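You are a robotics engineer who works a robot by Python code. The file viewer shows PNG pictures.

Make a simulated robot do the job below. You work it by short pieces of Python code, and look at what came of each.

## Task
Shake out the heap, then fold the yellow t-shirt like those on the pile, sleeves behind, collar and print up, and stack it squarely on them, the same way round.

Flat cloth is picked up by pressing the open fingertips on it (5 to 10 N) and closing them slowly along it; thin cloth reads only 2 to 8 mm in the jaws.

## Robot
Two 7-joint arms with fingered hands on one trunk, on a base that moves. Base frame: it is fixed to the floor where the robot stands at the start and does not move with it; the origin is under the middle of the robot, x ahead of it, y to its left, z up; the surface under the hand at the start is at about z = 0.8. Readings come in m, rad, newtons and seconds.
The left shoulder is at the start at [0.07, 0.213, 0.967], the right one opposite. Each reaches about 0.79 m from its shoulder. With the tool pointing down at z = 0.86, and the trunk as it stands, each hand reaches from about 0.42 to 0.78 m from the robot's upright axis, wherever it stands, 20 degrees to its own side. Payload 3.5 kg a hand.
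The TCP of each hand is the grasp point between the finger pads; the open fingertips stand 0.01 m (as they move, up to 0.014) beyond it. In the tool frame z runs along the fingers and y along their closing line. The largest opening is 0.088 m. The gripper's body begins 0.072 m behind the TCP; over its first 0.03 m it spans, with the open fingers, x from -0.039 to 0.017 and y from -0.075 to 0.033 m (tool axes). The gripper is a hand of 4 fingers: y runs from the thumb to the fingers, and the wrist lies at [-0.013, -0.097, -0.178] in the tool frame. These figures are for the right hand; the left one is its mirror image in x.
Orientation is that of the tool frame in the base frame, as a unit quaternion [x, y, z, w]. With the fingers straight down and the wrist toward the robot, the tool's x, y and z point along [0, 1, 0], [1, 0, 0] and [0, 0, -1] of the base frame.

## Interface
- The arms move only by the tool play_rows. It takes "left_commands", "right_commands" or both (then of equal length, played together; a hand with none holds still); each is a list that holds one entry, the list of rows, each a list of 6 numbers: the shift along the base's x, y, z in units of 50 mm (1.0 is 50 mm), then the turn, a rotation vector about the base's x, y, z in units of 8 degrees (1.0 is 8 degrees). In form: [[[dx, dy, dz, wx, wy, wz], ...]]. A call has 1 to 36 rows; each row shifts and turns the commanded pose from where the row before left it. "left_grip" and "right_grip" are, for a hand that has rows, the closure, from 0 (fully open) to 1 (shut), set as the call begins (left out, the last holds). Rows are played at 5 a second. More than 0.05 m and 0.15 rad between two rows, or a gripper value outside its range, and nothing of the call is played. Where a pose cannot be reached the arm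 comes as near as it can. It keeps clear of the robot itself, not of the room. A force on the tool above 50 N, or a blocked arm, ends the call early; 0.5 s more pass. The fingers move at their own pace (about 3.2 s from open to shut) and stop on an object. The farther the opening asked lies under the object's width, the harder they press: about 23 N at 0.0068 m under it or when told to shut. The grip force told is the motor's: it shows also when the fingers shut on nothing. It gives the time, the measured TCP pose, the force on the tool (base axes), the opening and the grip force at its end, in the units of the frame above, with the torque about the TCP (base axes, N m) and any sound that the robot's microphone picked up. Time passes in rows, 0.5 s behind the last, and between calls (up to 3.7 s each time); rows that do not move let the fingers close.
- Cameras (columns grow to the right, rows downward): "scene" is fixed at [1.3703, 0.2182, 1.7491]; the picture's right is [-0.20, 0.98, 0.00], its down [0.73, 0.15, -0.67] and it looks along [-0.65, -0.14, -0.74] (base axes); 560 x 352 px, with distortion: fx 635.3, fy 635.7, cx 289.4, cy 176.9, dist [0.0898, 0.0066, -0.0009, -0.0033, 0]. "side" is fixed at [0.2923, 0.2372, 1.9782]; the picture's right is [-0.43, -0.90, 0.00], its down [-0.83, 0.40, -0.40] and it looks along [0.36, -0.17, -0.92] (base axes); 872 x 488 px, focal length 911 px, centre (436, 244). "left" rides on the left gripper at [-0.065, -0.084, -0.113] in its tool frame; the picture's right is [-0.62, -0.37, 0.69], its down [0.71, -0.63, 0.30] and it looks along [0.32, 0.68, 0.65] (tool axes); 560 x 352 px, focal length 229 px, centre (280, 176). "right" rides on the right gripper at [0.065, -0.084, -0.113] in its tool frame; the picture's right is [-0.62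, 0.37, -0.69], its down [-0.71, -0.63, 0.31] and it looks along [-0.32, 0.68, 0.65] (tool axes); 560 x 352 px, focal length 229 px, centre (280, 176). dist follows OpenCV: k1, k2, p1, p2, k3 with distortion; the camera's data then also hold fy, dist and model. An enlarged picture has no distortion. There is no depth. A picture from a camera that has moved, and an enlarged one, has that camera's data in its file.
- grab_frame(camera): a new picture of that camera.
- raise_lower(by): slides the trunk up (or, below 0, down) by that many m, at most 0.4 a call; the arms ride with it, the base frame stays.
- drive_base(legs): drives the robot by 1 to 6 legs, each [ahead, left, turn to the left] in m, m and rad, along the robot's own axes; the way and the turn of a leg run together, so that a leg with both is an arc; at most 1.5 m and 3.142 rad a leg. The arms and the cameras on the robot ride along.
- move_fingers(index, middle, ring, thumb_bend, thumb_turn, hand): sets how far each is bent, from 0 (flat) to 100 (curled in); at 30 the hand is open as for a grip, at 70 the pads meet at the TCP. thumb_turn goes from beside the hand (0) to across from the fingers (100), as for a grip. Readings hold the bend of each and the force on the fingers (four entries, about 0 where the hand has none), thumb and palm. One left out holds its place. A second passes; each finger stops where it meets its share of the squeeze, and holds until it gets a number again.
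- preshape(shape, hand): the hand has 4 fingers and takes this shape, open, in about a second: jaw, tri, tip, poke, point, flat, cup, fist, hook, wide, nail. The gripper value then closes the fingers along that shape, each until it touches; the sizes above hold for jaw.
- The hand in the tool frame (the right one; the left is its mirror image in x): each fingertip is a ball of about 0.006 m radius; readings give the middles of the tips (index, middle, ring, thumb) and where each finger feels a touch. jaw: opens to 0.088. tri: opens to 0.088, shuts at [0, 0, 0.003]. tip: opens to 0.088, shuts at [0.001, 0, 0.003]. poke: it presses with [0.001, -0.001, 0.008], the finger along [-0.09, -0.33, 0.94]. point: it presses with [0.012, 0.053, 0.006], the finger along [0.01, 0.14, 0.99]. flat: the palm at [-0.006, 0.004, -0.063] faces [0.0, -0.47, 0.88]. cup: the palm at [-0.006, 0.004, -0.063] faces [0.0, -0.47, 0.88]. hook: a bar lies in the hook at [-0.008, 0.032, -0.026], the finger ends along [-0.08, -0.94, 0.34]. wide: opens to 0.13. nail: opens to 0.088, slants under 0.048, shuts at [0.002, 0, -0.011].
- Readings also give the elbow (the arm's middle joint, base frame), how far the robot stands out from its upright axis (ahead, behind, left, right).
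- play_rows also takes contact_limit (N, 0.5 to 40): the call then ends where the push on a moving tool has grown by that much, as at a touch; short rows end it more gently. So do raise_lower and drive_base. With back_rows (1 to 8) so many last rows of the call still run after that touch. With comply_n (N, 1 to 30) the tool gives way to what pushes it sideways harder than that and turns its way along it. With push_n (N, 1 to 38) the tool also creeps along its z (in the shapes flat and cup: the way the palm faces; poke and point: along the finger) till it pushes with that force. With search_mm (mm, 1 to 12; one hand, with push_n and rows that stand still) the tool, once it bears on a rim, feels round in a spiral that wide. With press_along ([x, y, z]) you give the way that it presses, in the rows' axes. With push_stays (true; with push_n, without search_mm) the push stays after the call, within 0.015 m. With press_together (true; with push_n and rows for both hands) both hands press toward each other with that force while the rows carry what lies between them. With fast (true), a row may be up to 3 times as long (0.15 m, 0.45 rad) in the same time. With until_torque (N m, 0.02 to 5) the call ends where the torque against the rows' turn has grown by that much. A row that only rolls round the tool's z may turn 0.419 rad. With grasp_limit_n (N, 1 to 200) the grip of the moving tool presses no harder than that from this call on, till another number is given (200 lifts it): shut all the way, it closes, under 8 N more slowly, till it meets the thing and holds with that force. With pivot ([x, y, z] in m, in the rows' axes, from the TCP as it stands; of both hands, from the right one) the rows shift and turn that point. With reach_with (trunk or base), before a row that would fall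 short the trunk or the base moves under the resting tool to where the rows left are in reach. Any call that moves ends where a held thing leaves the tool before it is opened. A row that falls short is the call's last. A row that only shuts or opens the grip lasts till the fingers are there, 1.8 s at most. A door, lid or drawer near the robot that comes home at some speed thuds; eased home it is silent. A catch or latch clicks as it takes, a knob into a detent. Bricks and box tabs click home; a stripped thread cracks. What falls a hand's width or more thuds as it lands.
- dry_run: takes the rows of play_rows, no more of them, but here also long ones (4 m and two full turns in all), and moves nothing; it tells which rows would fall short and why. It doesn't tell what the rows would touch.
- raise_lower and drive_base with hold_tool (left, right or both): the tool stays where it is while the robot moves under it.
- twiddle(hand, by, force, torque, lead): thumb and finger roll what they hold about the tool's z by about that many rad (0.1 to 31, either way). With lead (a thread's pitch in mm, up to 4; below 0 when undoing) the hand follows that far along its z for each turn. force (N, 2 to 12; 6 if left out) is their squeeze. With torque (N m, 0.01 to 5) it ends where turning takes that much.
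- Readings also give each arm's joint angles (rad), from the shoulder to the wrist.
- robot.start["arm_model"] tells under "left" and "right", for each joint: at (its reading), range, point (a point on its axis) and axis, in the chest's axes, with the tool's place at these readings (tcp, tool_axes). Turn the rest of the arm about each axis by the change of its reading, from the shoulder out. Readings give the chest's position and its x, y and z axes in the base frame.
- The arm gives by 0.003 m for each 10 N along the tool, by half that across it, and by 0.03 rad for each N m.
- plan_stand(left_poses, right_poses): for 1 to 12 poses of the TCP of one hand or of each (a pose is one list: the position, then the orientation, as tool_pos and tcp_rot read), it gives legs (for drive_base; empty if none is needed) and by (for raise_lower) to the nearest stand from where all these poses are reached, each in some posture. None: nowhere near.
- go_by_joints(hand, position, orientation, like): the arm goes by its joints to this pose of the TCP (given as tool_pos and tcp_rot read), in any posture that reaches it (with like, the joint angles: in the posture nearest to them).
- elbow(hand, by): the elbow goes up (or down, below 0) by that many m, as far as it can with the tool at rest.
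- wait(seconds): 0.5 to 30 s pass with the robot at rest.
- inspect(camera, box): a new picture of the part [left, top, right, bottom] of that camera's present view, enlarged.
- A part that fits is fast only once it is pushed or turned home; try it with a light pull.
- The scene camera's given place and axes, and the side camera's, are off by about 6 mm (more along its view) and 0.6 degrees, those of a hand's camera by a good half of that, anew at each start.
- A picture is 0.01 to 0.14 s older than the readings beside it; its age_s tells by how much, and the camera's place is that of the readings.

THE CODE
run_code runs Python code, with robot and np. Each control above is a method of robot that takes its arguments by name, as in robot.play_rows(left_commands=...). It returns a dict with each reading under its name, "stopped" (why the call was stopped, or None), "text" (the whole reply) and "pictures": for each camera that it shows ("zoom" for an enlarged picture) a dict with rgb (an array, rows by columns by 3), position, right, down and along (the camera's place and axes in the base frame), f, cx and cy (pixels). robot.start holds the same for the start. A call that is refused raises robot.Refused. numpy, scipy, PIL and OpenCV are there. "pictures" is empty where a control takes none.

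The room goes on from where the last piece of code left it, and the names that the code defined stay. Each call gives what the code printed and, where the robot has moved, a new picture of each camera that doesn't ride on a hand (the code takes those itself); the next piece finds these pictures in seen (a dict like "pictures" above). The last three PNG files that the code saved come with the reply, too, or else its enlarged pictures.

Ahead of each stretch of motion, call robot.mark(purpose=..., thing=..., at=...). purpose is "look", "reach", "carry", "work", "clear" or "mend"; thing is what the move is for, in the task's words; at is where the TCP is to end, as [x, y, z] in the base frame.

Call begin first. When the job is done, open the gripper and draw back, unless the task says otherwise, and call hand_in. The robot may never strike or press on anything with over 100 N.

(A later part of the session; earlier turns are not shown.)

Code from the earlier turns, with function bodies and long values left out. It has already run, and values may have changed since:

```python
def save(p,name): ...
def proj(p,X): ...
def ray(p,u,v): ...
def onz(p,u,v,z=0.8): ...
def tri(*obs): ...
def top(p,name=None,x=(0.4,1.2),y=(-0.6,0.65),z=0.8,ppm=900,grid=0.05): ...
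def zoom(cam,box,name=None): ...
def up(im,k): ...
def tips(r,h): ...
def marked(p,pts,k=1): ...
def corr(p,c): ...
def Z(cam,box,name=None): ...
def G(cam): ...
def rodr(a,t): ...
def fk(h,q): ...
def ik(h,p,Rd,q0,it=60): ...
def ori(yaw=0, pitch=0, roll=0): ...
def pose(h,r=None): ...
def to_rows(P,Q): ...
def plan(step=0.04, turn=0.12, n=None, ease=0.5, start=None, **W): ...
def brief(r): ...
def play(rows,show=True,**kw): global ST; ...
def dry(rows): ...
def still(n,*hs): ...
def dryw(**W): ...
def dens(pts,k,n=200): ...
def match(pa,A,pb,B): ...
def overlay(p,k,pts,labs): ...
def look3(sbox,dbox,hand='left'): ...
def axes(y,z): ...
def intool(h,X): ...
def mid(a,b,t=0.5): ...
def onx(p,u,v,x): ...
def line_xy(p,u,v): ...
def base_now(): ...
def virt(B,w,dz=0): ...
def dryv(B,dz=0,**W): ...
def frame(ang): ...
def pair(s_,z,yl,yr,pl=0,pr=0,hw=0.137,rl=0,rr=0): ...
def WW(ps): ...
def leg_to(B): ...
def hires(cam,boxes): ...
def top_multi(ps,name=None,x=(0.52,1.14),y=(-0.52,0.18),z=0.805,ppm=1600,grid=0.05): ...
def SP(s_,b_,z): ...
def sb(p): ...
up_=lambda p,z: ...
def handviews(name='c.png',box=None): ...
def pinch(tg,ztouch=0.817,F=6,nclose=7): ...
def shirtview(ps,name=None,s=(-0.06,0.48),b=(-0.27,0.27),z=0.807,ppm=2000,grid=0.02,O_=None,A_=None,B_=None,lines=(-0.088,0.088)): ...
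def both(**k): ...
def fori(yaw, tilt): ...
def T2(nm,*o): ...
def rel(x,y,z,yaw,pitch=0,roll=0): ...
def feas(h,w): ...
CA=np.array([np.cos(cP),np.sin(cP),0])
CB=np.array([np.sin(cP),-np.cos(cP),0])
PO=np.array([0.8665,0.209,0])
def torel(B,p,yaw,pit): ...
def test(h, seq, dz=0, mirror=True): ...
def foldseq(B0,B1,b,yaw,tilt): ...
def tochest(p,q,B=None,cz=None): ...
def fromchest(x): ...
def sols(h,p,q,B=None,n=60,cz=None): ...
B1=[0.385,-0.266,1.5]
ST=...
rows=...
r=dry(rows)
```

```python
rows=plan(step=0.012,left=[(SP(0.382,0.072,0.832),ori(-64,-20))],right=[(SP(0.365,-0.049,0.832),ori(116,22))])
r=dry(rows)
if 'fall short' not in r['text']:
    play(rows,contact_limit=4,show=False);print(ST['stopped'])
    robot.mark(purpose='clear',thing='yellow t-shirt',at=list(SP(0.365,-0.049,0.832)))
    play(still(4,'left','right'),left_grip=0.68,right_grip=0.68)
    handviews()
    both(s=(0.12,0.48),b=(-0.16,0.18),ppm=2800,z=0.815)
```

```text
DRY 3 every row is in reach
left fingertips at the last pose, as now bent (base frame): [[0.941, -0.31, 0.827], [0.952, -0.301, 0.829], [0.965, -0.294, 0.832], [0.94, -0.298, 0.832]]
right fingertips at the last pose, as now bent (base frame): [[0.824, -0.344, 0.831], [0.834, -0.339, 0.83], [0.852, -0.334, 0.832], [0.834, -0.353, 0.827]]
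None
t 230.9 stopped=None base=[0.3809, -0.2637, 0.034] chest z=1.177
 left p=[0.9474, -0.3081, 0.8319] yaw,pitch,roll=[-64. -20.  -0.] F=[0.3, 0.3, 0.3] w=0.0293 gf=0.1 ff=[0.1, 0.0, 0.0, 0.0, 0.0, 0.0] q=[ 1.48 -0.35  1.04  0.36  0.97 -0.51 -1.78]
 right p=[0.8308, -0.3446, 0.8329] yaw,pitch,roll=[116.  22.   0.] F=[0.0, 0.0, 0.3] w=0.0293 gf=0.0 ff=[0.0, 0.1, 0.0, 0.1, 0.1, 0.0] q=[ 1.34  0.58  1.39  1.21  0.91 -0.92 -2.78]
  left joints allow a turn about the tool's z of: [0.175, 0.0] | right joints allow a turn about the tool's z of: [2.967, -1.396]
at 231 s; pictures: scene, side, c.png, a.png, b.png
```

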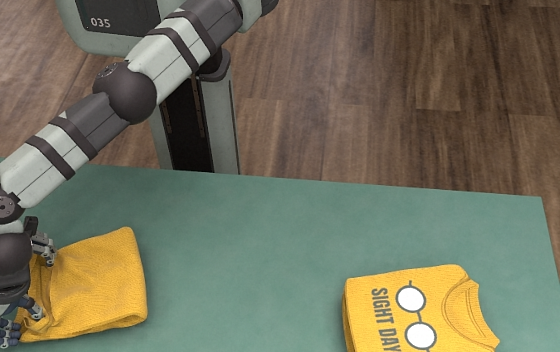

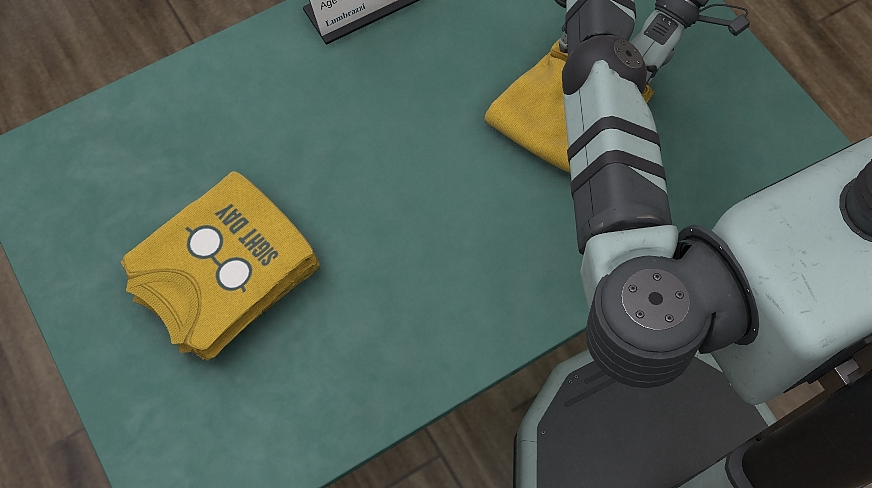

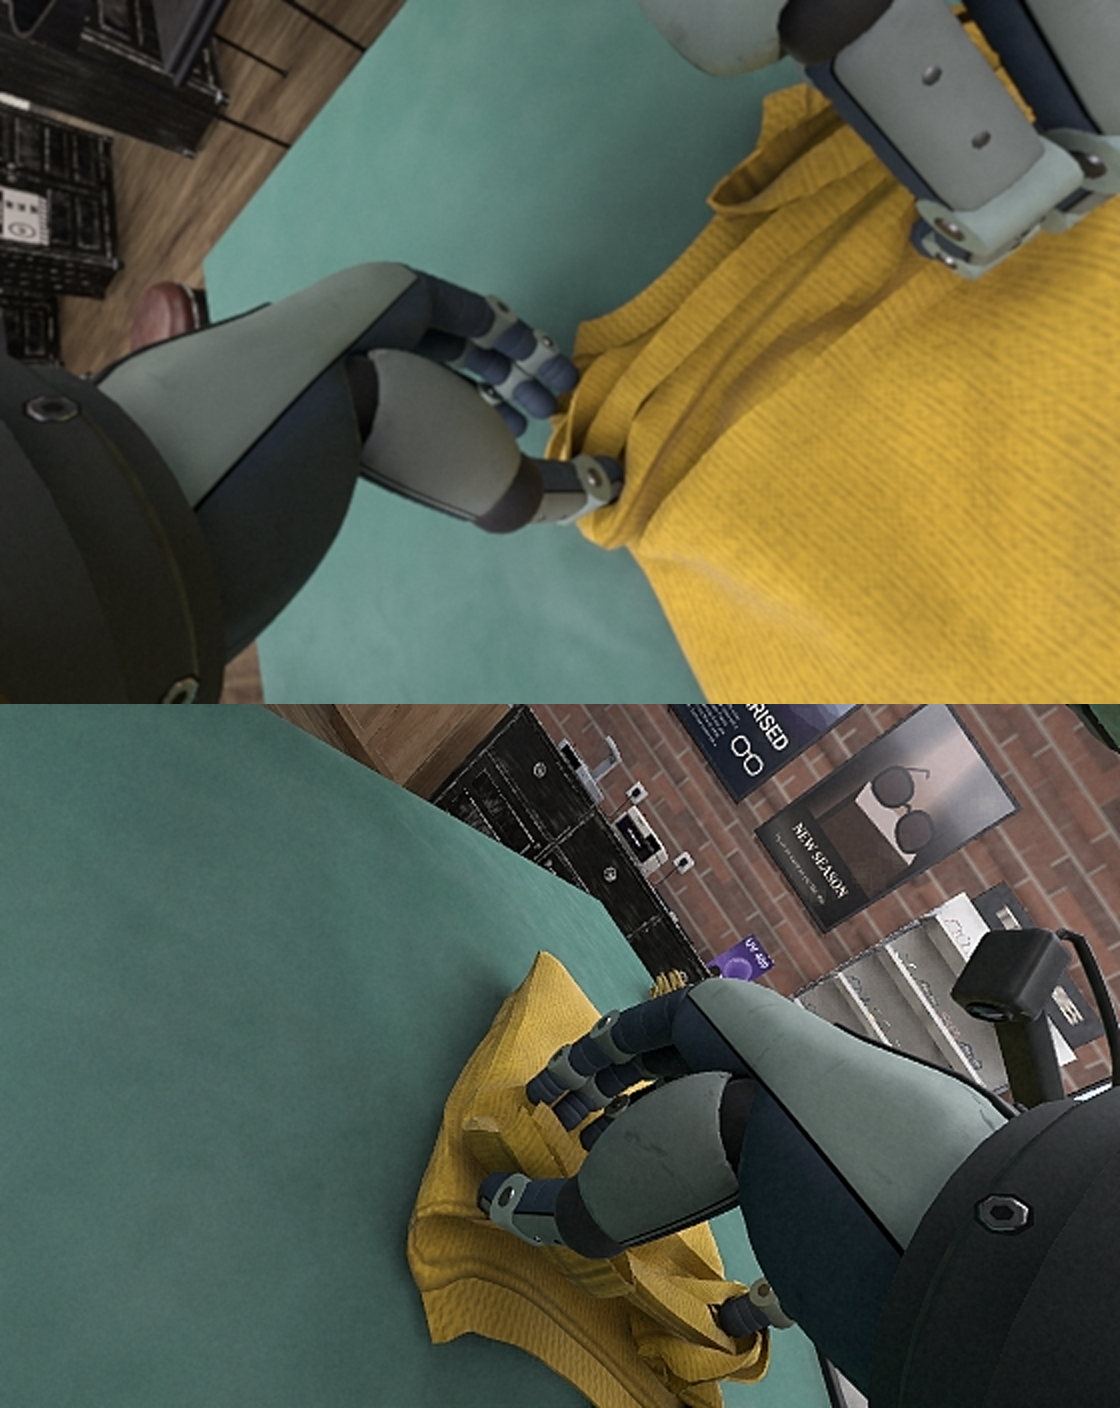

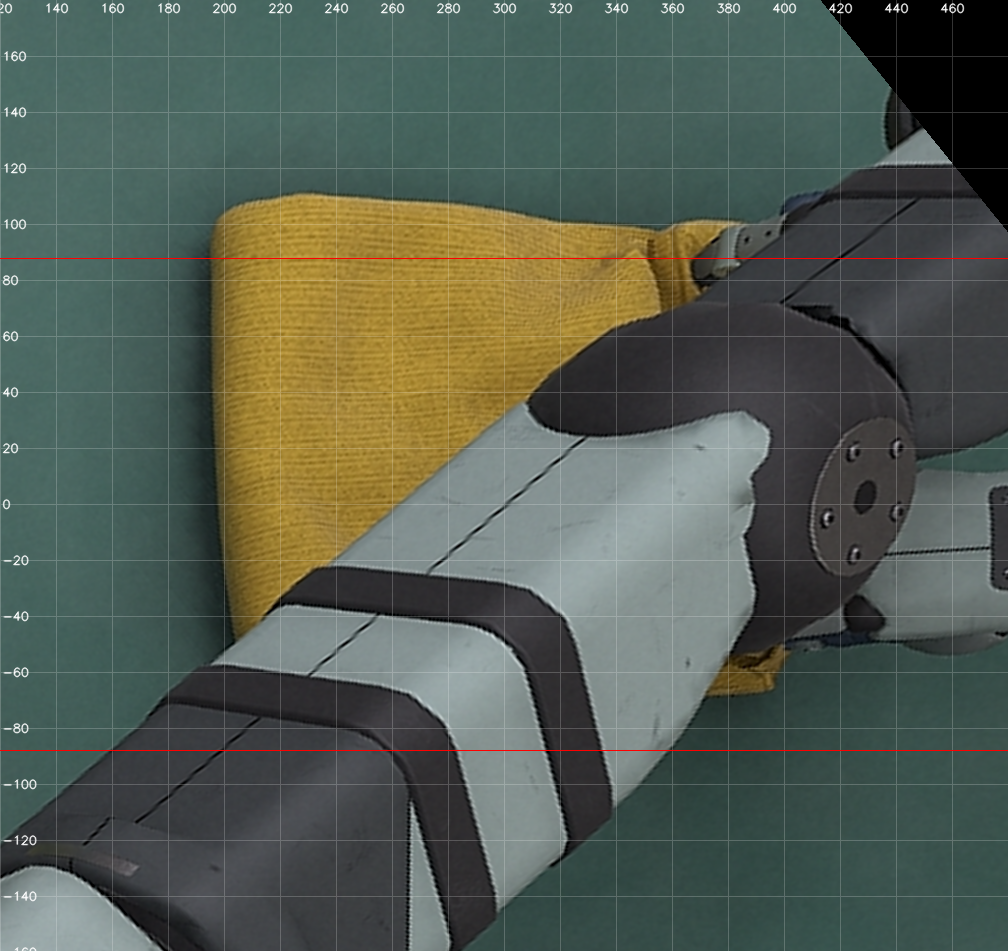

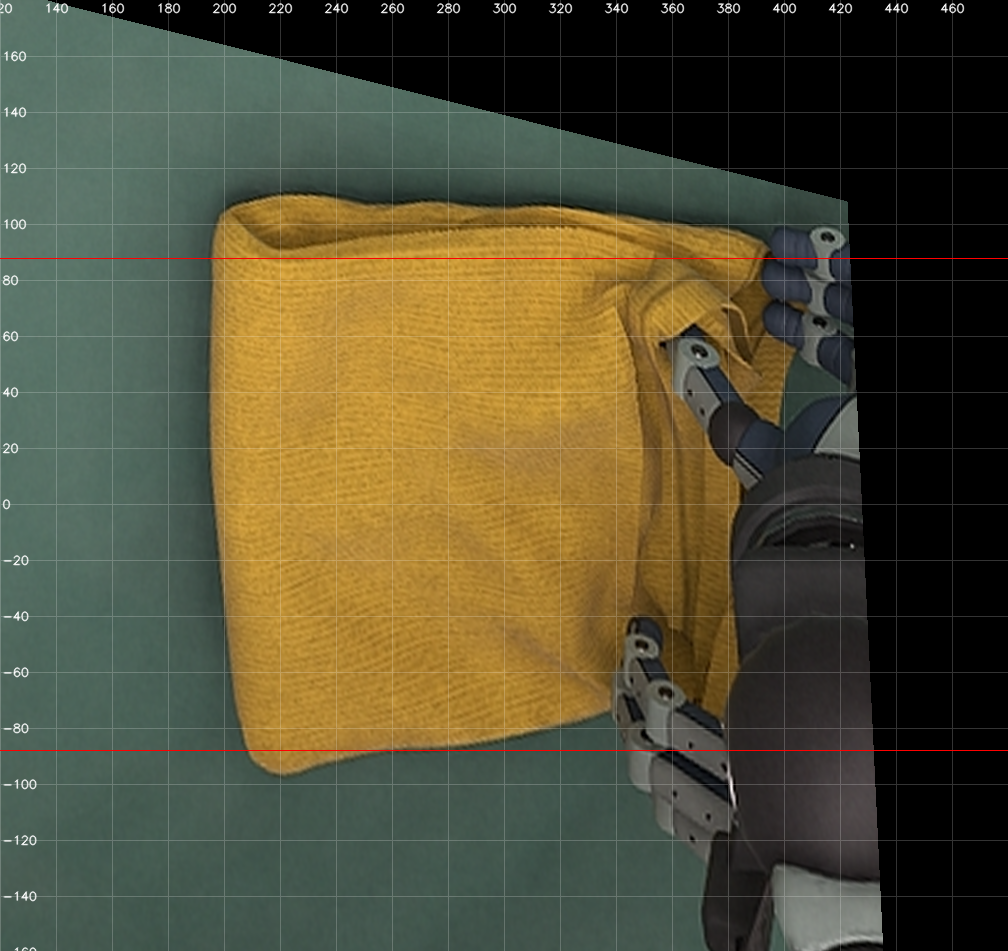

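```python
rows=plan(step=0.012,ease=0.3,left=[(SP(0.395,0.072,0.830),ori(-62,-12)),(SP(0.420,0.072,0.830),ori(-60,-6)),(SP(0.425,0.072,0.85),ori(-60,-5)),(SP(0.40,0.072,0.885),ori(-62,-3))],
 right=[(SP(0.385,-0.050,0.830),ori(116,14)),(SP(0.422,-0.050,0.828),ori(116,8)),(SP(0.43,-0.050,0.85),ori(116,6)),(SP(0.40,-0.050,0.885),ori(116,3))])
r=dry(rows)
if 'fall short' not in r['text']:
    robot.mark(purpose='clear',thing='yellow t-shirt',at=list(SP(0.40,-0.05,0.885)))
    play(rows)
    handviews()
    both(s=(0.12,0.48),b=(-0.16,0.18),ppm=2800,z=0.815)
```

```text
DRY 12 every row is in reach
left fingertips at the last pose, as now bent (base frame): [[0.958, -0.341, 0.881], [0.971, -0.334, 0.881], [0.983, -0.329, 0.884], [0.943, -0.302, 0.884]]
right fingertips at the last pose, as now bent (base frame): [[0.831, -0.361, 0.883], [0.844, -0.355, 0.883], [0.856, -0.348, 0.886], [0.854, -0.396, 0.882]]
t 234.5 stopped=None base=[0.3809, -0.2637, 0.034] chest z=1.177
 left p=[0.9524, -0.3211, 0.8843] yaw,pitch,roll=[-62.  -4.  -0.] F=[0.2, 0.3, 0.4] w=0.0293 gf=0.1 ff=[0.1, 0.0, 0.1, 0.0, 0.0, 0.0] q=[ 1.52  0.08  1.45  1.04  0.86 -0.1  -1.69]
 right p=[0.8448, -0.3783, 0.8852] yaw,pitch,roll=[116.   3.  -0.] F=[0.2, -0.1, -0.2] w=0.0293 gf=0.0 ff=[0.1, 0.0, 0.0, 0.0, 0.0, 0.1] q=[ 1.69  0.63  1.16  1.5   0.85 -0.73 -2.53]
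  left joints allow a turn about the tool's z of: [0.698, -1.222] | right joints allow a turn about the tool's z of: [3.316, -1.571]
at 235 s; pictures: scene, side, c.png, a.png, b.png
```

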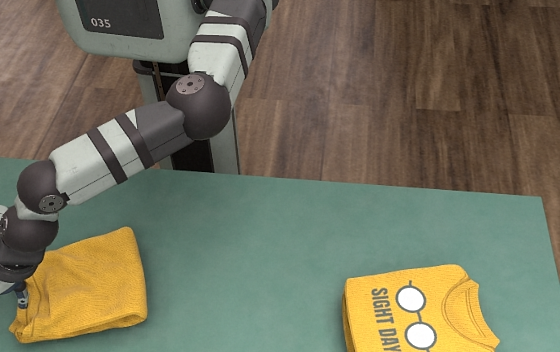

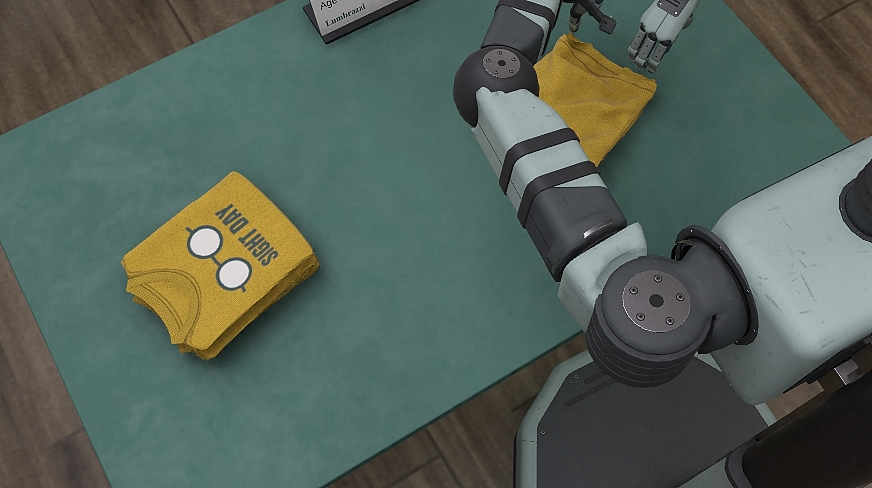

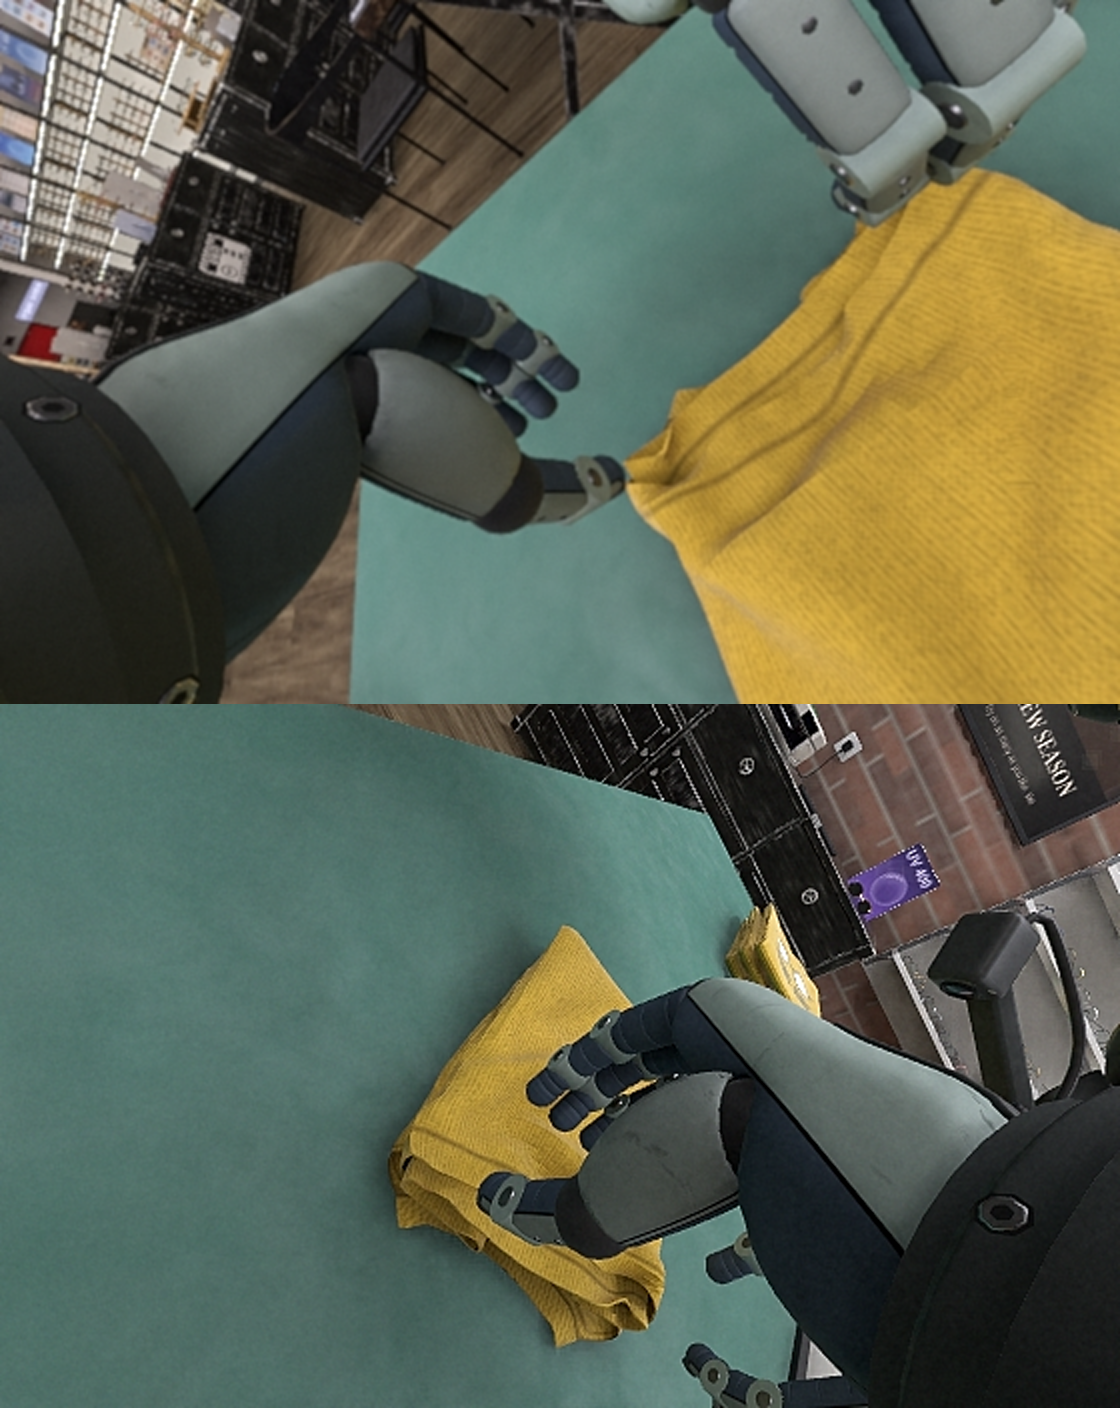

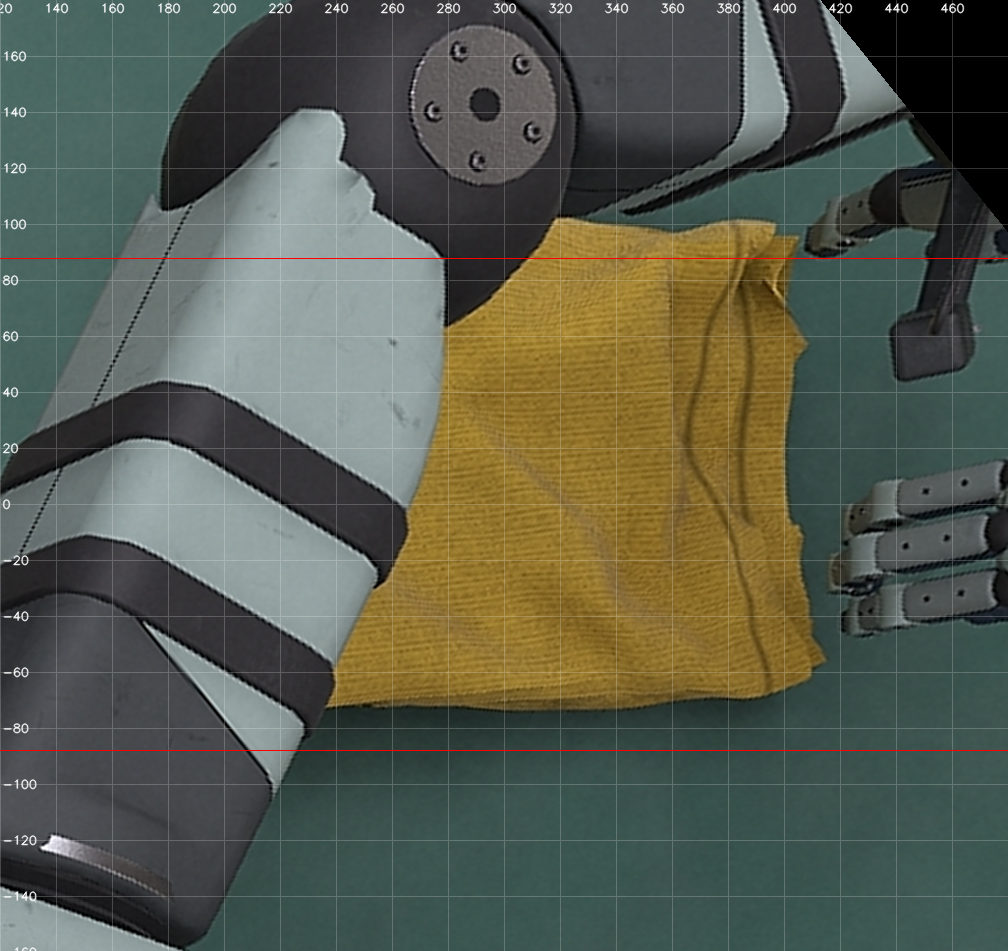

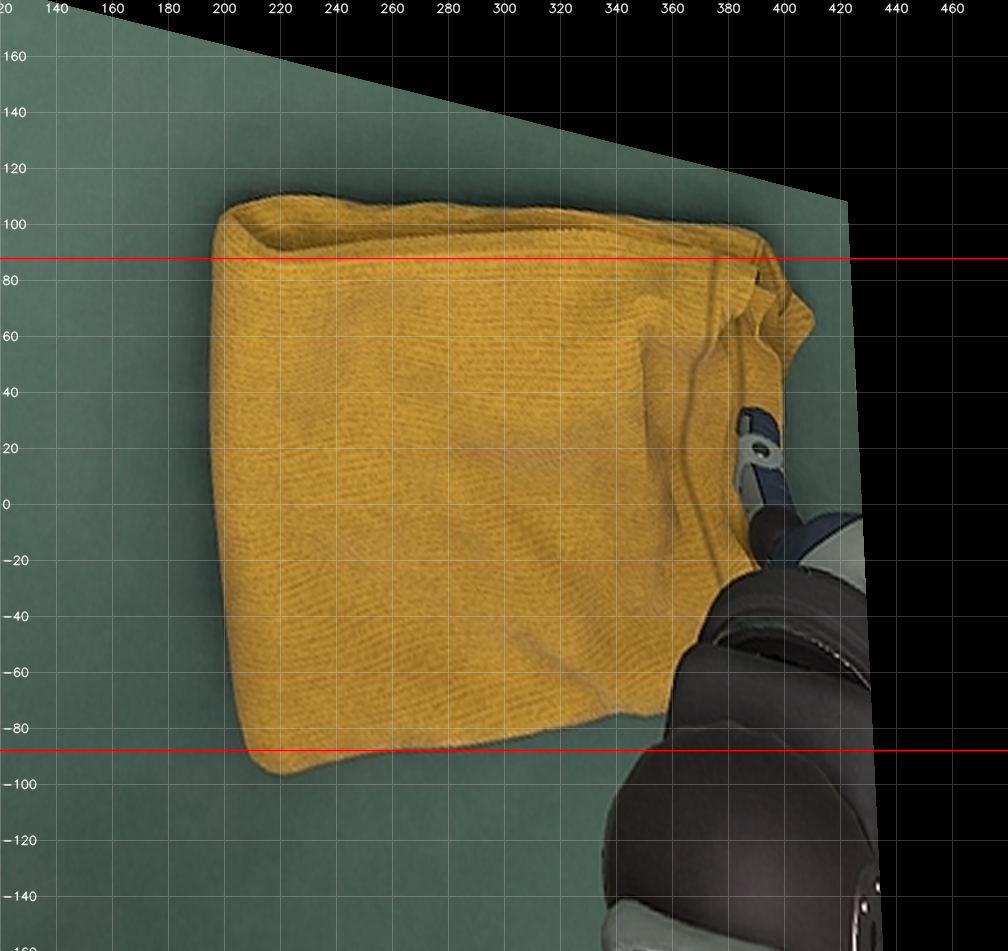

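```python
def PP(c,d,z): return PO+c*CA+d*CB+[0,0,z]
def cd(p): v=np.array(p)-PO; return np.round([v@CA,v@CB],4)
print(CA,CB,base_now())
r=dryw(left=[(SP(0.203,0.07,0.865),ori(-64,14)),(SP(0.203,0.07,0.815),ori(-64,14)),(SP(0.23,0.07,0.95),ori(-64,5)),(SP(0.26,0.07,1.09),ori(-64,0))],
       right=[(SP(0.209,-0.048,0.865),ori(116,-14)),(SP(0.209,-0.048,0.815),ori(116,-14)),(SP(0.23,-0.048,0.95),ori(116,-5)),(SP(0.26,-0.048,1.09),ori(116,0))])
for B2 in([0.40,0.08,18.7],[0.39,0.10,18.7],[0.41,0.10,15],[0.40,0.12,12]):
    dryv(B2,left=[(PP(0.10,0.058,1.10),ori(-71.3)),(PP(0.215,0.058,1.09),ori(-71.3)),(PP(0.11,0.058,0.975),ori(-71.3,-10)),(PP(0.0,0.058,0.885),ori(-71.3,-28))],
            right=[(PP(0.10,-0.06,1.10),ori(108.7)),(PP(0.215,-0.06,1.09),ori(108.7)),(PP(0.11,-0.06,0.975),ori(108.7,10)),(PP(0.0,-0.06,0.885),ori(108.7,28))])
```

```text
[-0.3206  0.9472  0.    ] [0.9472 0.3206 0.    ] [ 0.3858 -0.2679  1.765 ]
DRY 4 every row is in reach
left fingertips at the last pose, as now bent (base frame): [[0.897, -0.219, 1.088], [0.91, -0.212, 1.088], [0.923, -0.208, 1.091], [0.884, -0.18, 1.088]]
right fingertips at the last pose, as now bent (base frame): [[0.773, -0.233, 1.087], [0.785, -0.227, 1.087], [0.797, -0.22, 1.09], [0.795, -0.268, 1.088]]
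DRYV [0.4, 0.08, 18.7] every row is in reach
DRYV [0.39, 0.1, 18.7] every row is in reach
DRYV [0.41, 0.1, 15] every row is in reach
DRYV [0.4, 0.12, 12] every row is in reach
at 235 s; pictures: scene, side
```

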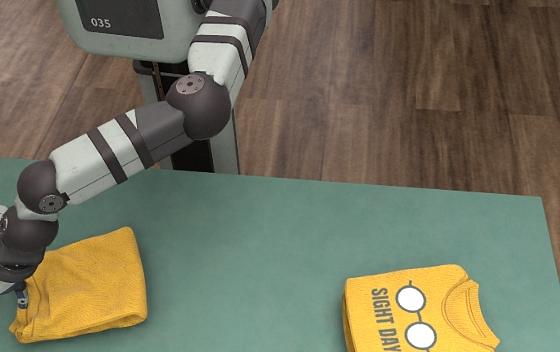

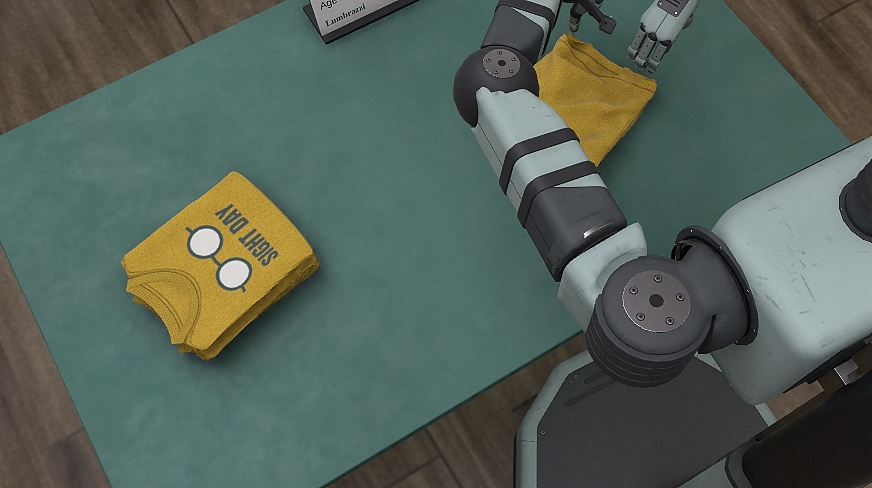

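```python
rows=plan(left=[(SP(0.27,0.07,0.885),ori(-64,8)),(SP(0.203,0.07,0.86),ori(-64,14))],right=[(SP(0.275,-0.048,0.885),ori(116,-8)),(SP(0.209,-0.048,0.86),ori(116,-14))])
r=dry(rows)
if 'fall short' not in r['text']:
    robot.mark(purpose='reach',thing='folded end of the yellow t-shirt',at=list(SP(0.209,-0.048,0.816)))
    play(rows,left_grip=0.71,right_grip=0.71)
    handviews()
    both(s=(0.12,0.48),b=(-0.16,0.18),ppm=2800,z=0.817)
```

```text
DRY 6 every row is in reach
left fingertips at the last pose, as now bent (base frame): [[0.872, -0.168, 0.863], [0.886, -0.161, 0.863], [0.897, -0.156, 0.866], [0.859, -0.13, 0.853]]
right fingertips at the last pose, as now bent (base frame): [[0.751, -0.189, 0.852], [0.764, -0.183, 0.852], [0.776, -0.175, 0.855], [0.773, -0.222, 0.863]]
t 236.9 stopped=None base=[0.3809, -0.2637, 0.034] chest z=1.177
 left p=[0.8682, -0.1471, 0.8601] yaw,pitch,roll=[-64.  14.   0.] F=[0.0, 0.0, 0.3] w=0.0266 gf=0.0 ff=[0.1, 0.0, 0.1, 0.1, 0.0, 0.0] q=[ 1.29  0.93  1.49  1.8   0.47 -0.08 -1.94]
 right p=[0.764, -0.2032, 0.8598] yaw,pitch,roll=[116. -14.  -0.] F=[0.3, 0.3, 0.2] w=0.0232 gf=0.1 ff=[0.0, 0.0, 0.1, 0.0, 0.0, 0.0] q=[ 1.64  0.13  1.26  1.66  0.9  -0.22 -2.  ]
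  left joints allow a turn about the tool's z of: [2.443, -1.222] | right joints allow a turn about the tool's z of: [1.745, -0.873]
at 237 s; pictures: scene, side, c.png, a.png, b.png
```

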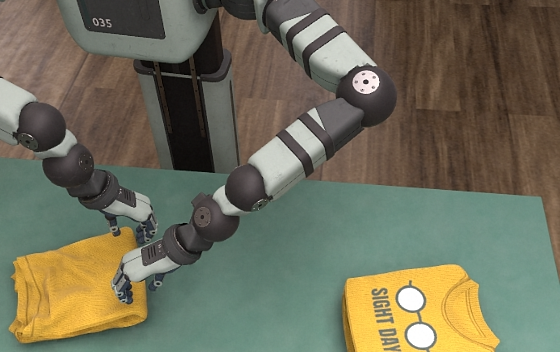

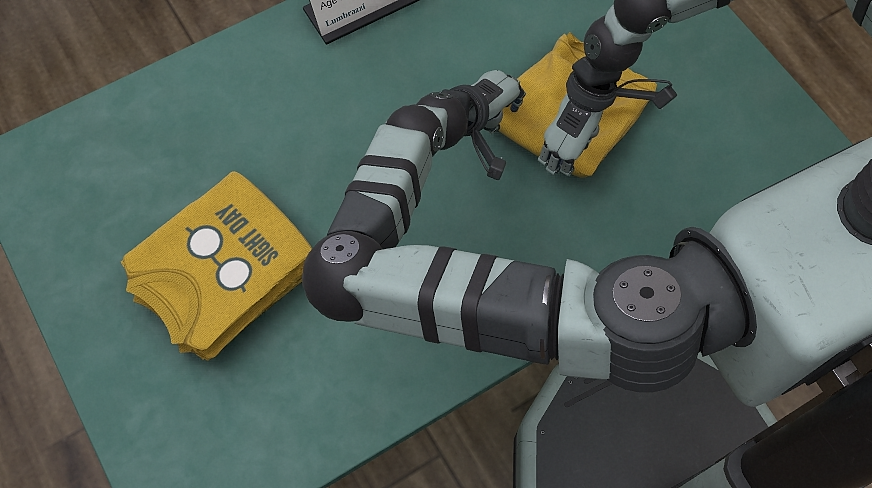

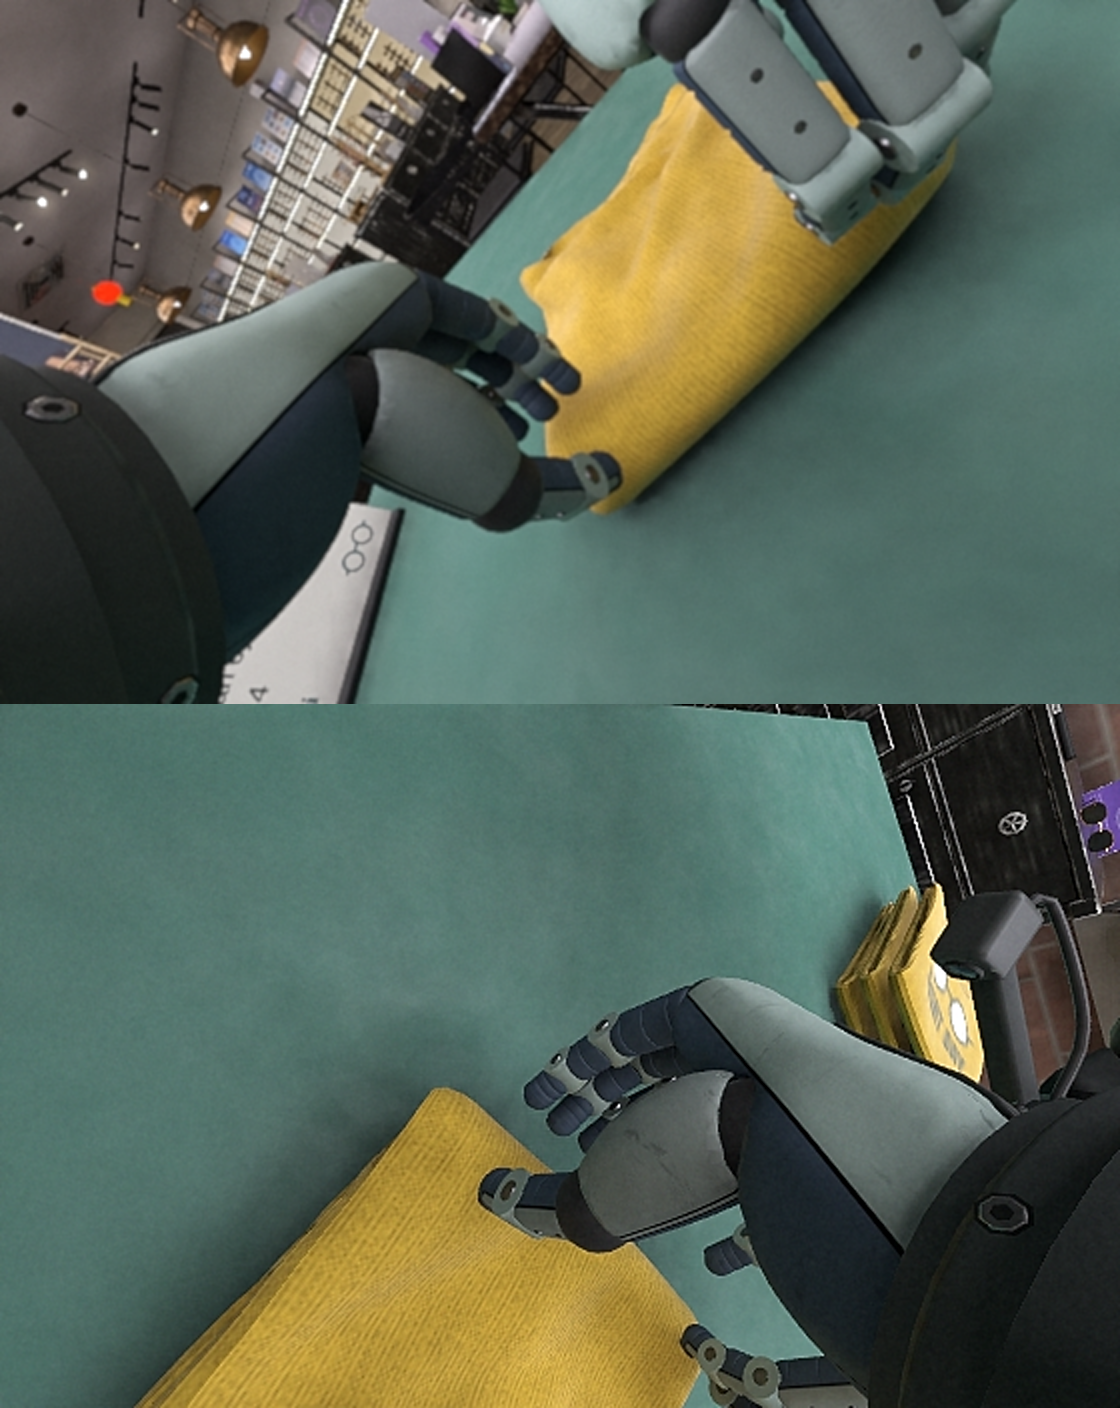

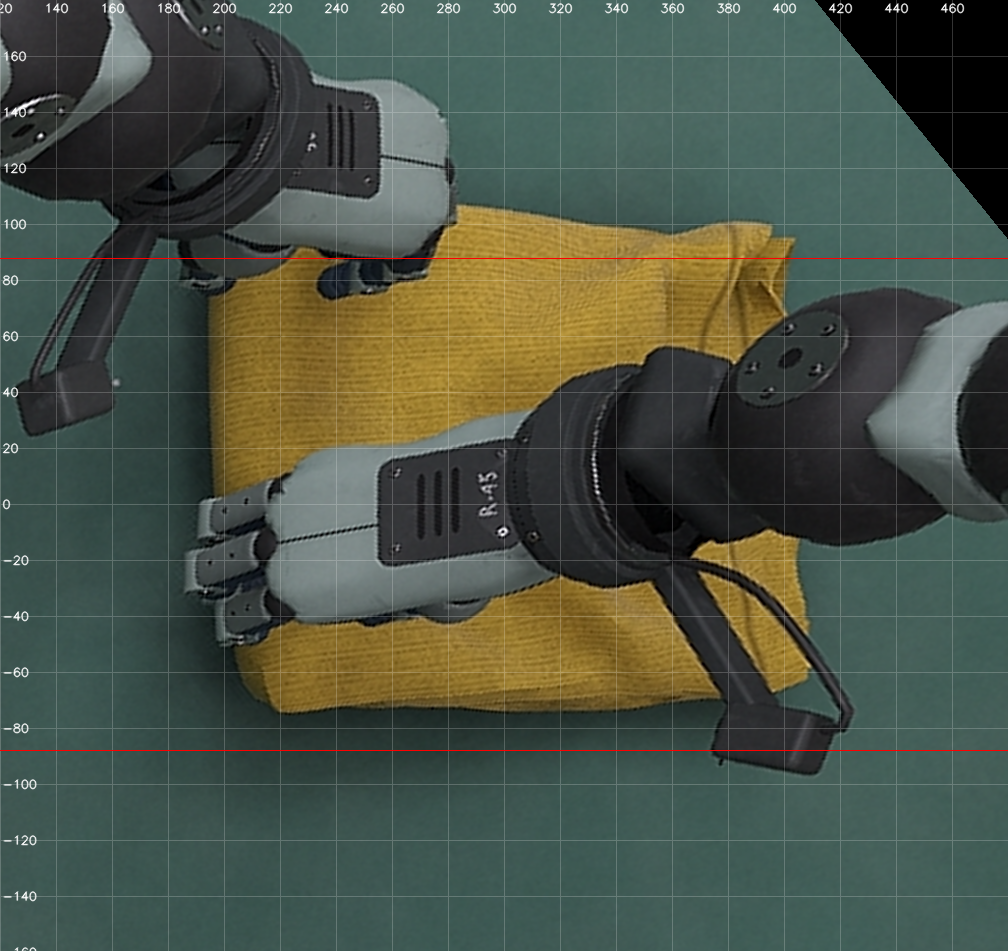

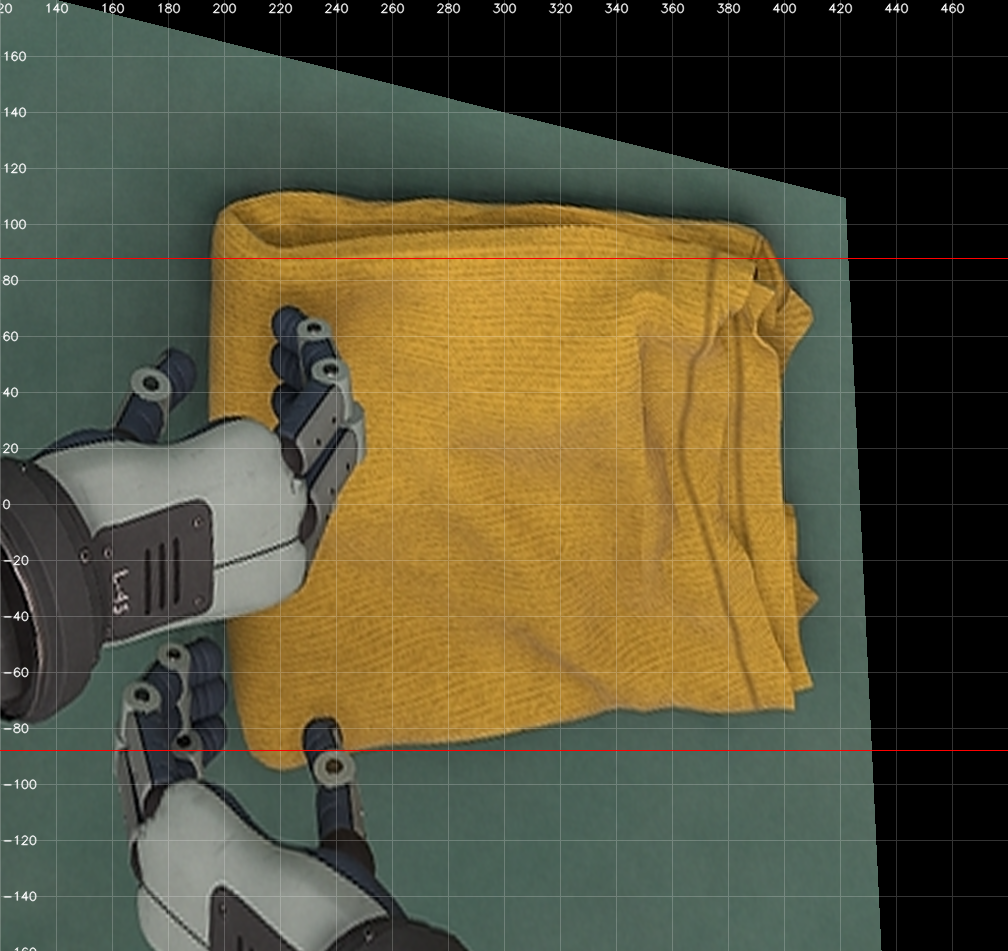

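```python
rows=plan(step=0.012,ease=0.3,left=[(SP(0.205,0.07,0.822),ori(-64,14))],right=[(SP(0.211,-0.048,0.822),ori(116,-14))])
play(rows,show=False,contact_limit=8);print(ST['stopped'])
play(still(5,'left','right'),push_n=7)
handviews()
both(s=(0.12,0.48),b=(-0.16,0.18),ppm=2800,z=0.817)
for h in('left','right'):print(h,[(sb(t),round(t[2],4)) for t in tips(ST,h)])
```

```text
None
t 240.4 stopped=None base=[0.3809, -0.2637, 0.034] chest z=1.178
 left p=[0.8685, -0.1501, 0.8191] yaw,pitch,roll=[-64.  14.   0.] F=[-1.8, 2.4, 8.7] w=0.0247 gf=0.1 ff=[0.0, 0.0, 0.1, 0.1, 7.7, 0.0] q=[ 1.22  0.87  1.44  1.71  0.37 -0.09 -2.01]
 right p=[0.7651, -0.2069, 0.815] yaw,pitch,roll=[116. -14.  -0.] F=[-0.1, 0.4, 5.0] w=0.0274 gf=0.1 ff=[3.2, 0.1, 0.0, 0.0, 0.0, 0.0] q=[ 1.54  0.12  1.21  1.58  0.86 -0.17 -2.08]
  left joints allow a turn about the tool's z of: [2.618, -1.222] | right joints allow a turn about the tool's z of: [1.396, -0.873]
left [(array([0.225, 0.064]), np.float64(0.8204)), (array([0.224, 0.079]), np.float64(0.8206)), (array([0.224, 0.093]), np.float64(0.8239)), (array([0.187, 0.07 ]), np.float64(0.8113))]
right [(array([ 0.195, -0.053]), np.float64(0.8085)), (array([ 0.195, -0.039]), np.float64(0.8063)), (array([ 0.193, -0.025]), np.float64(0.8109)), (array([ 0.231, -0.047]), np.float64(0.8181))]
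at 240 s; pictures: scene, side, c.png, a.png, b.png
```

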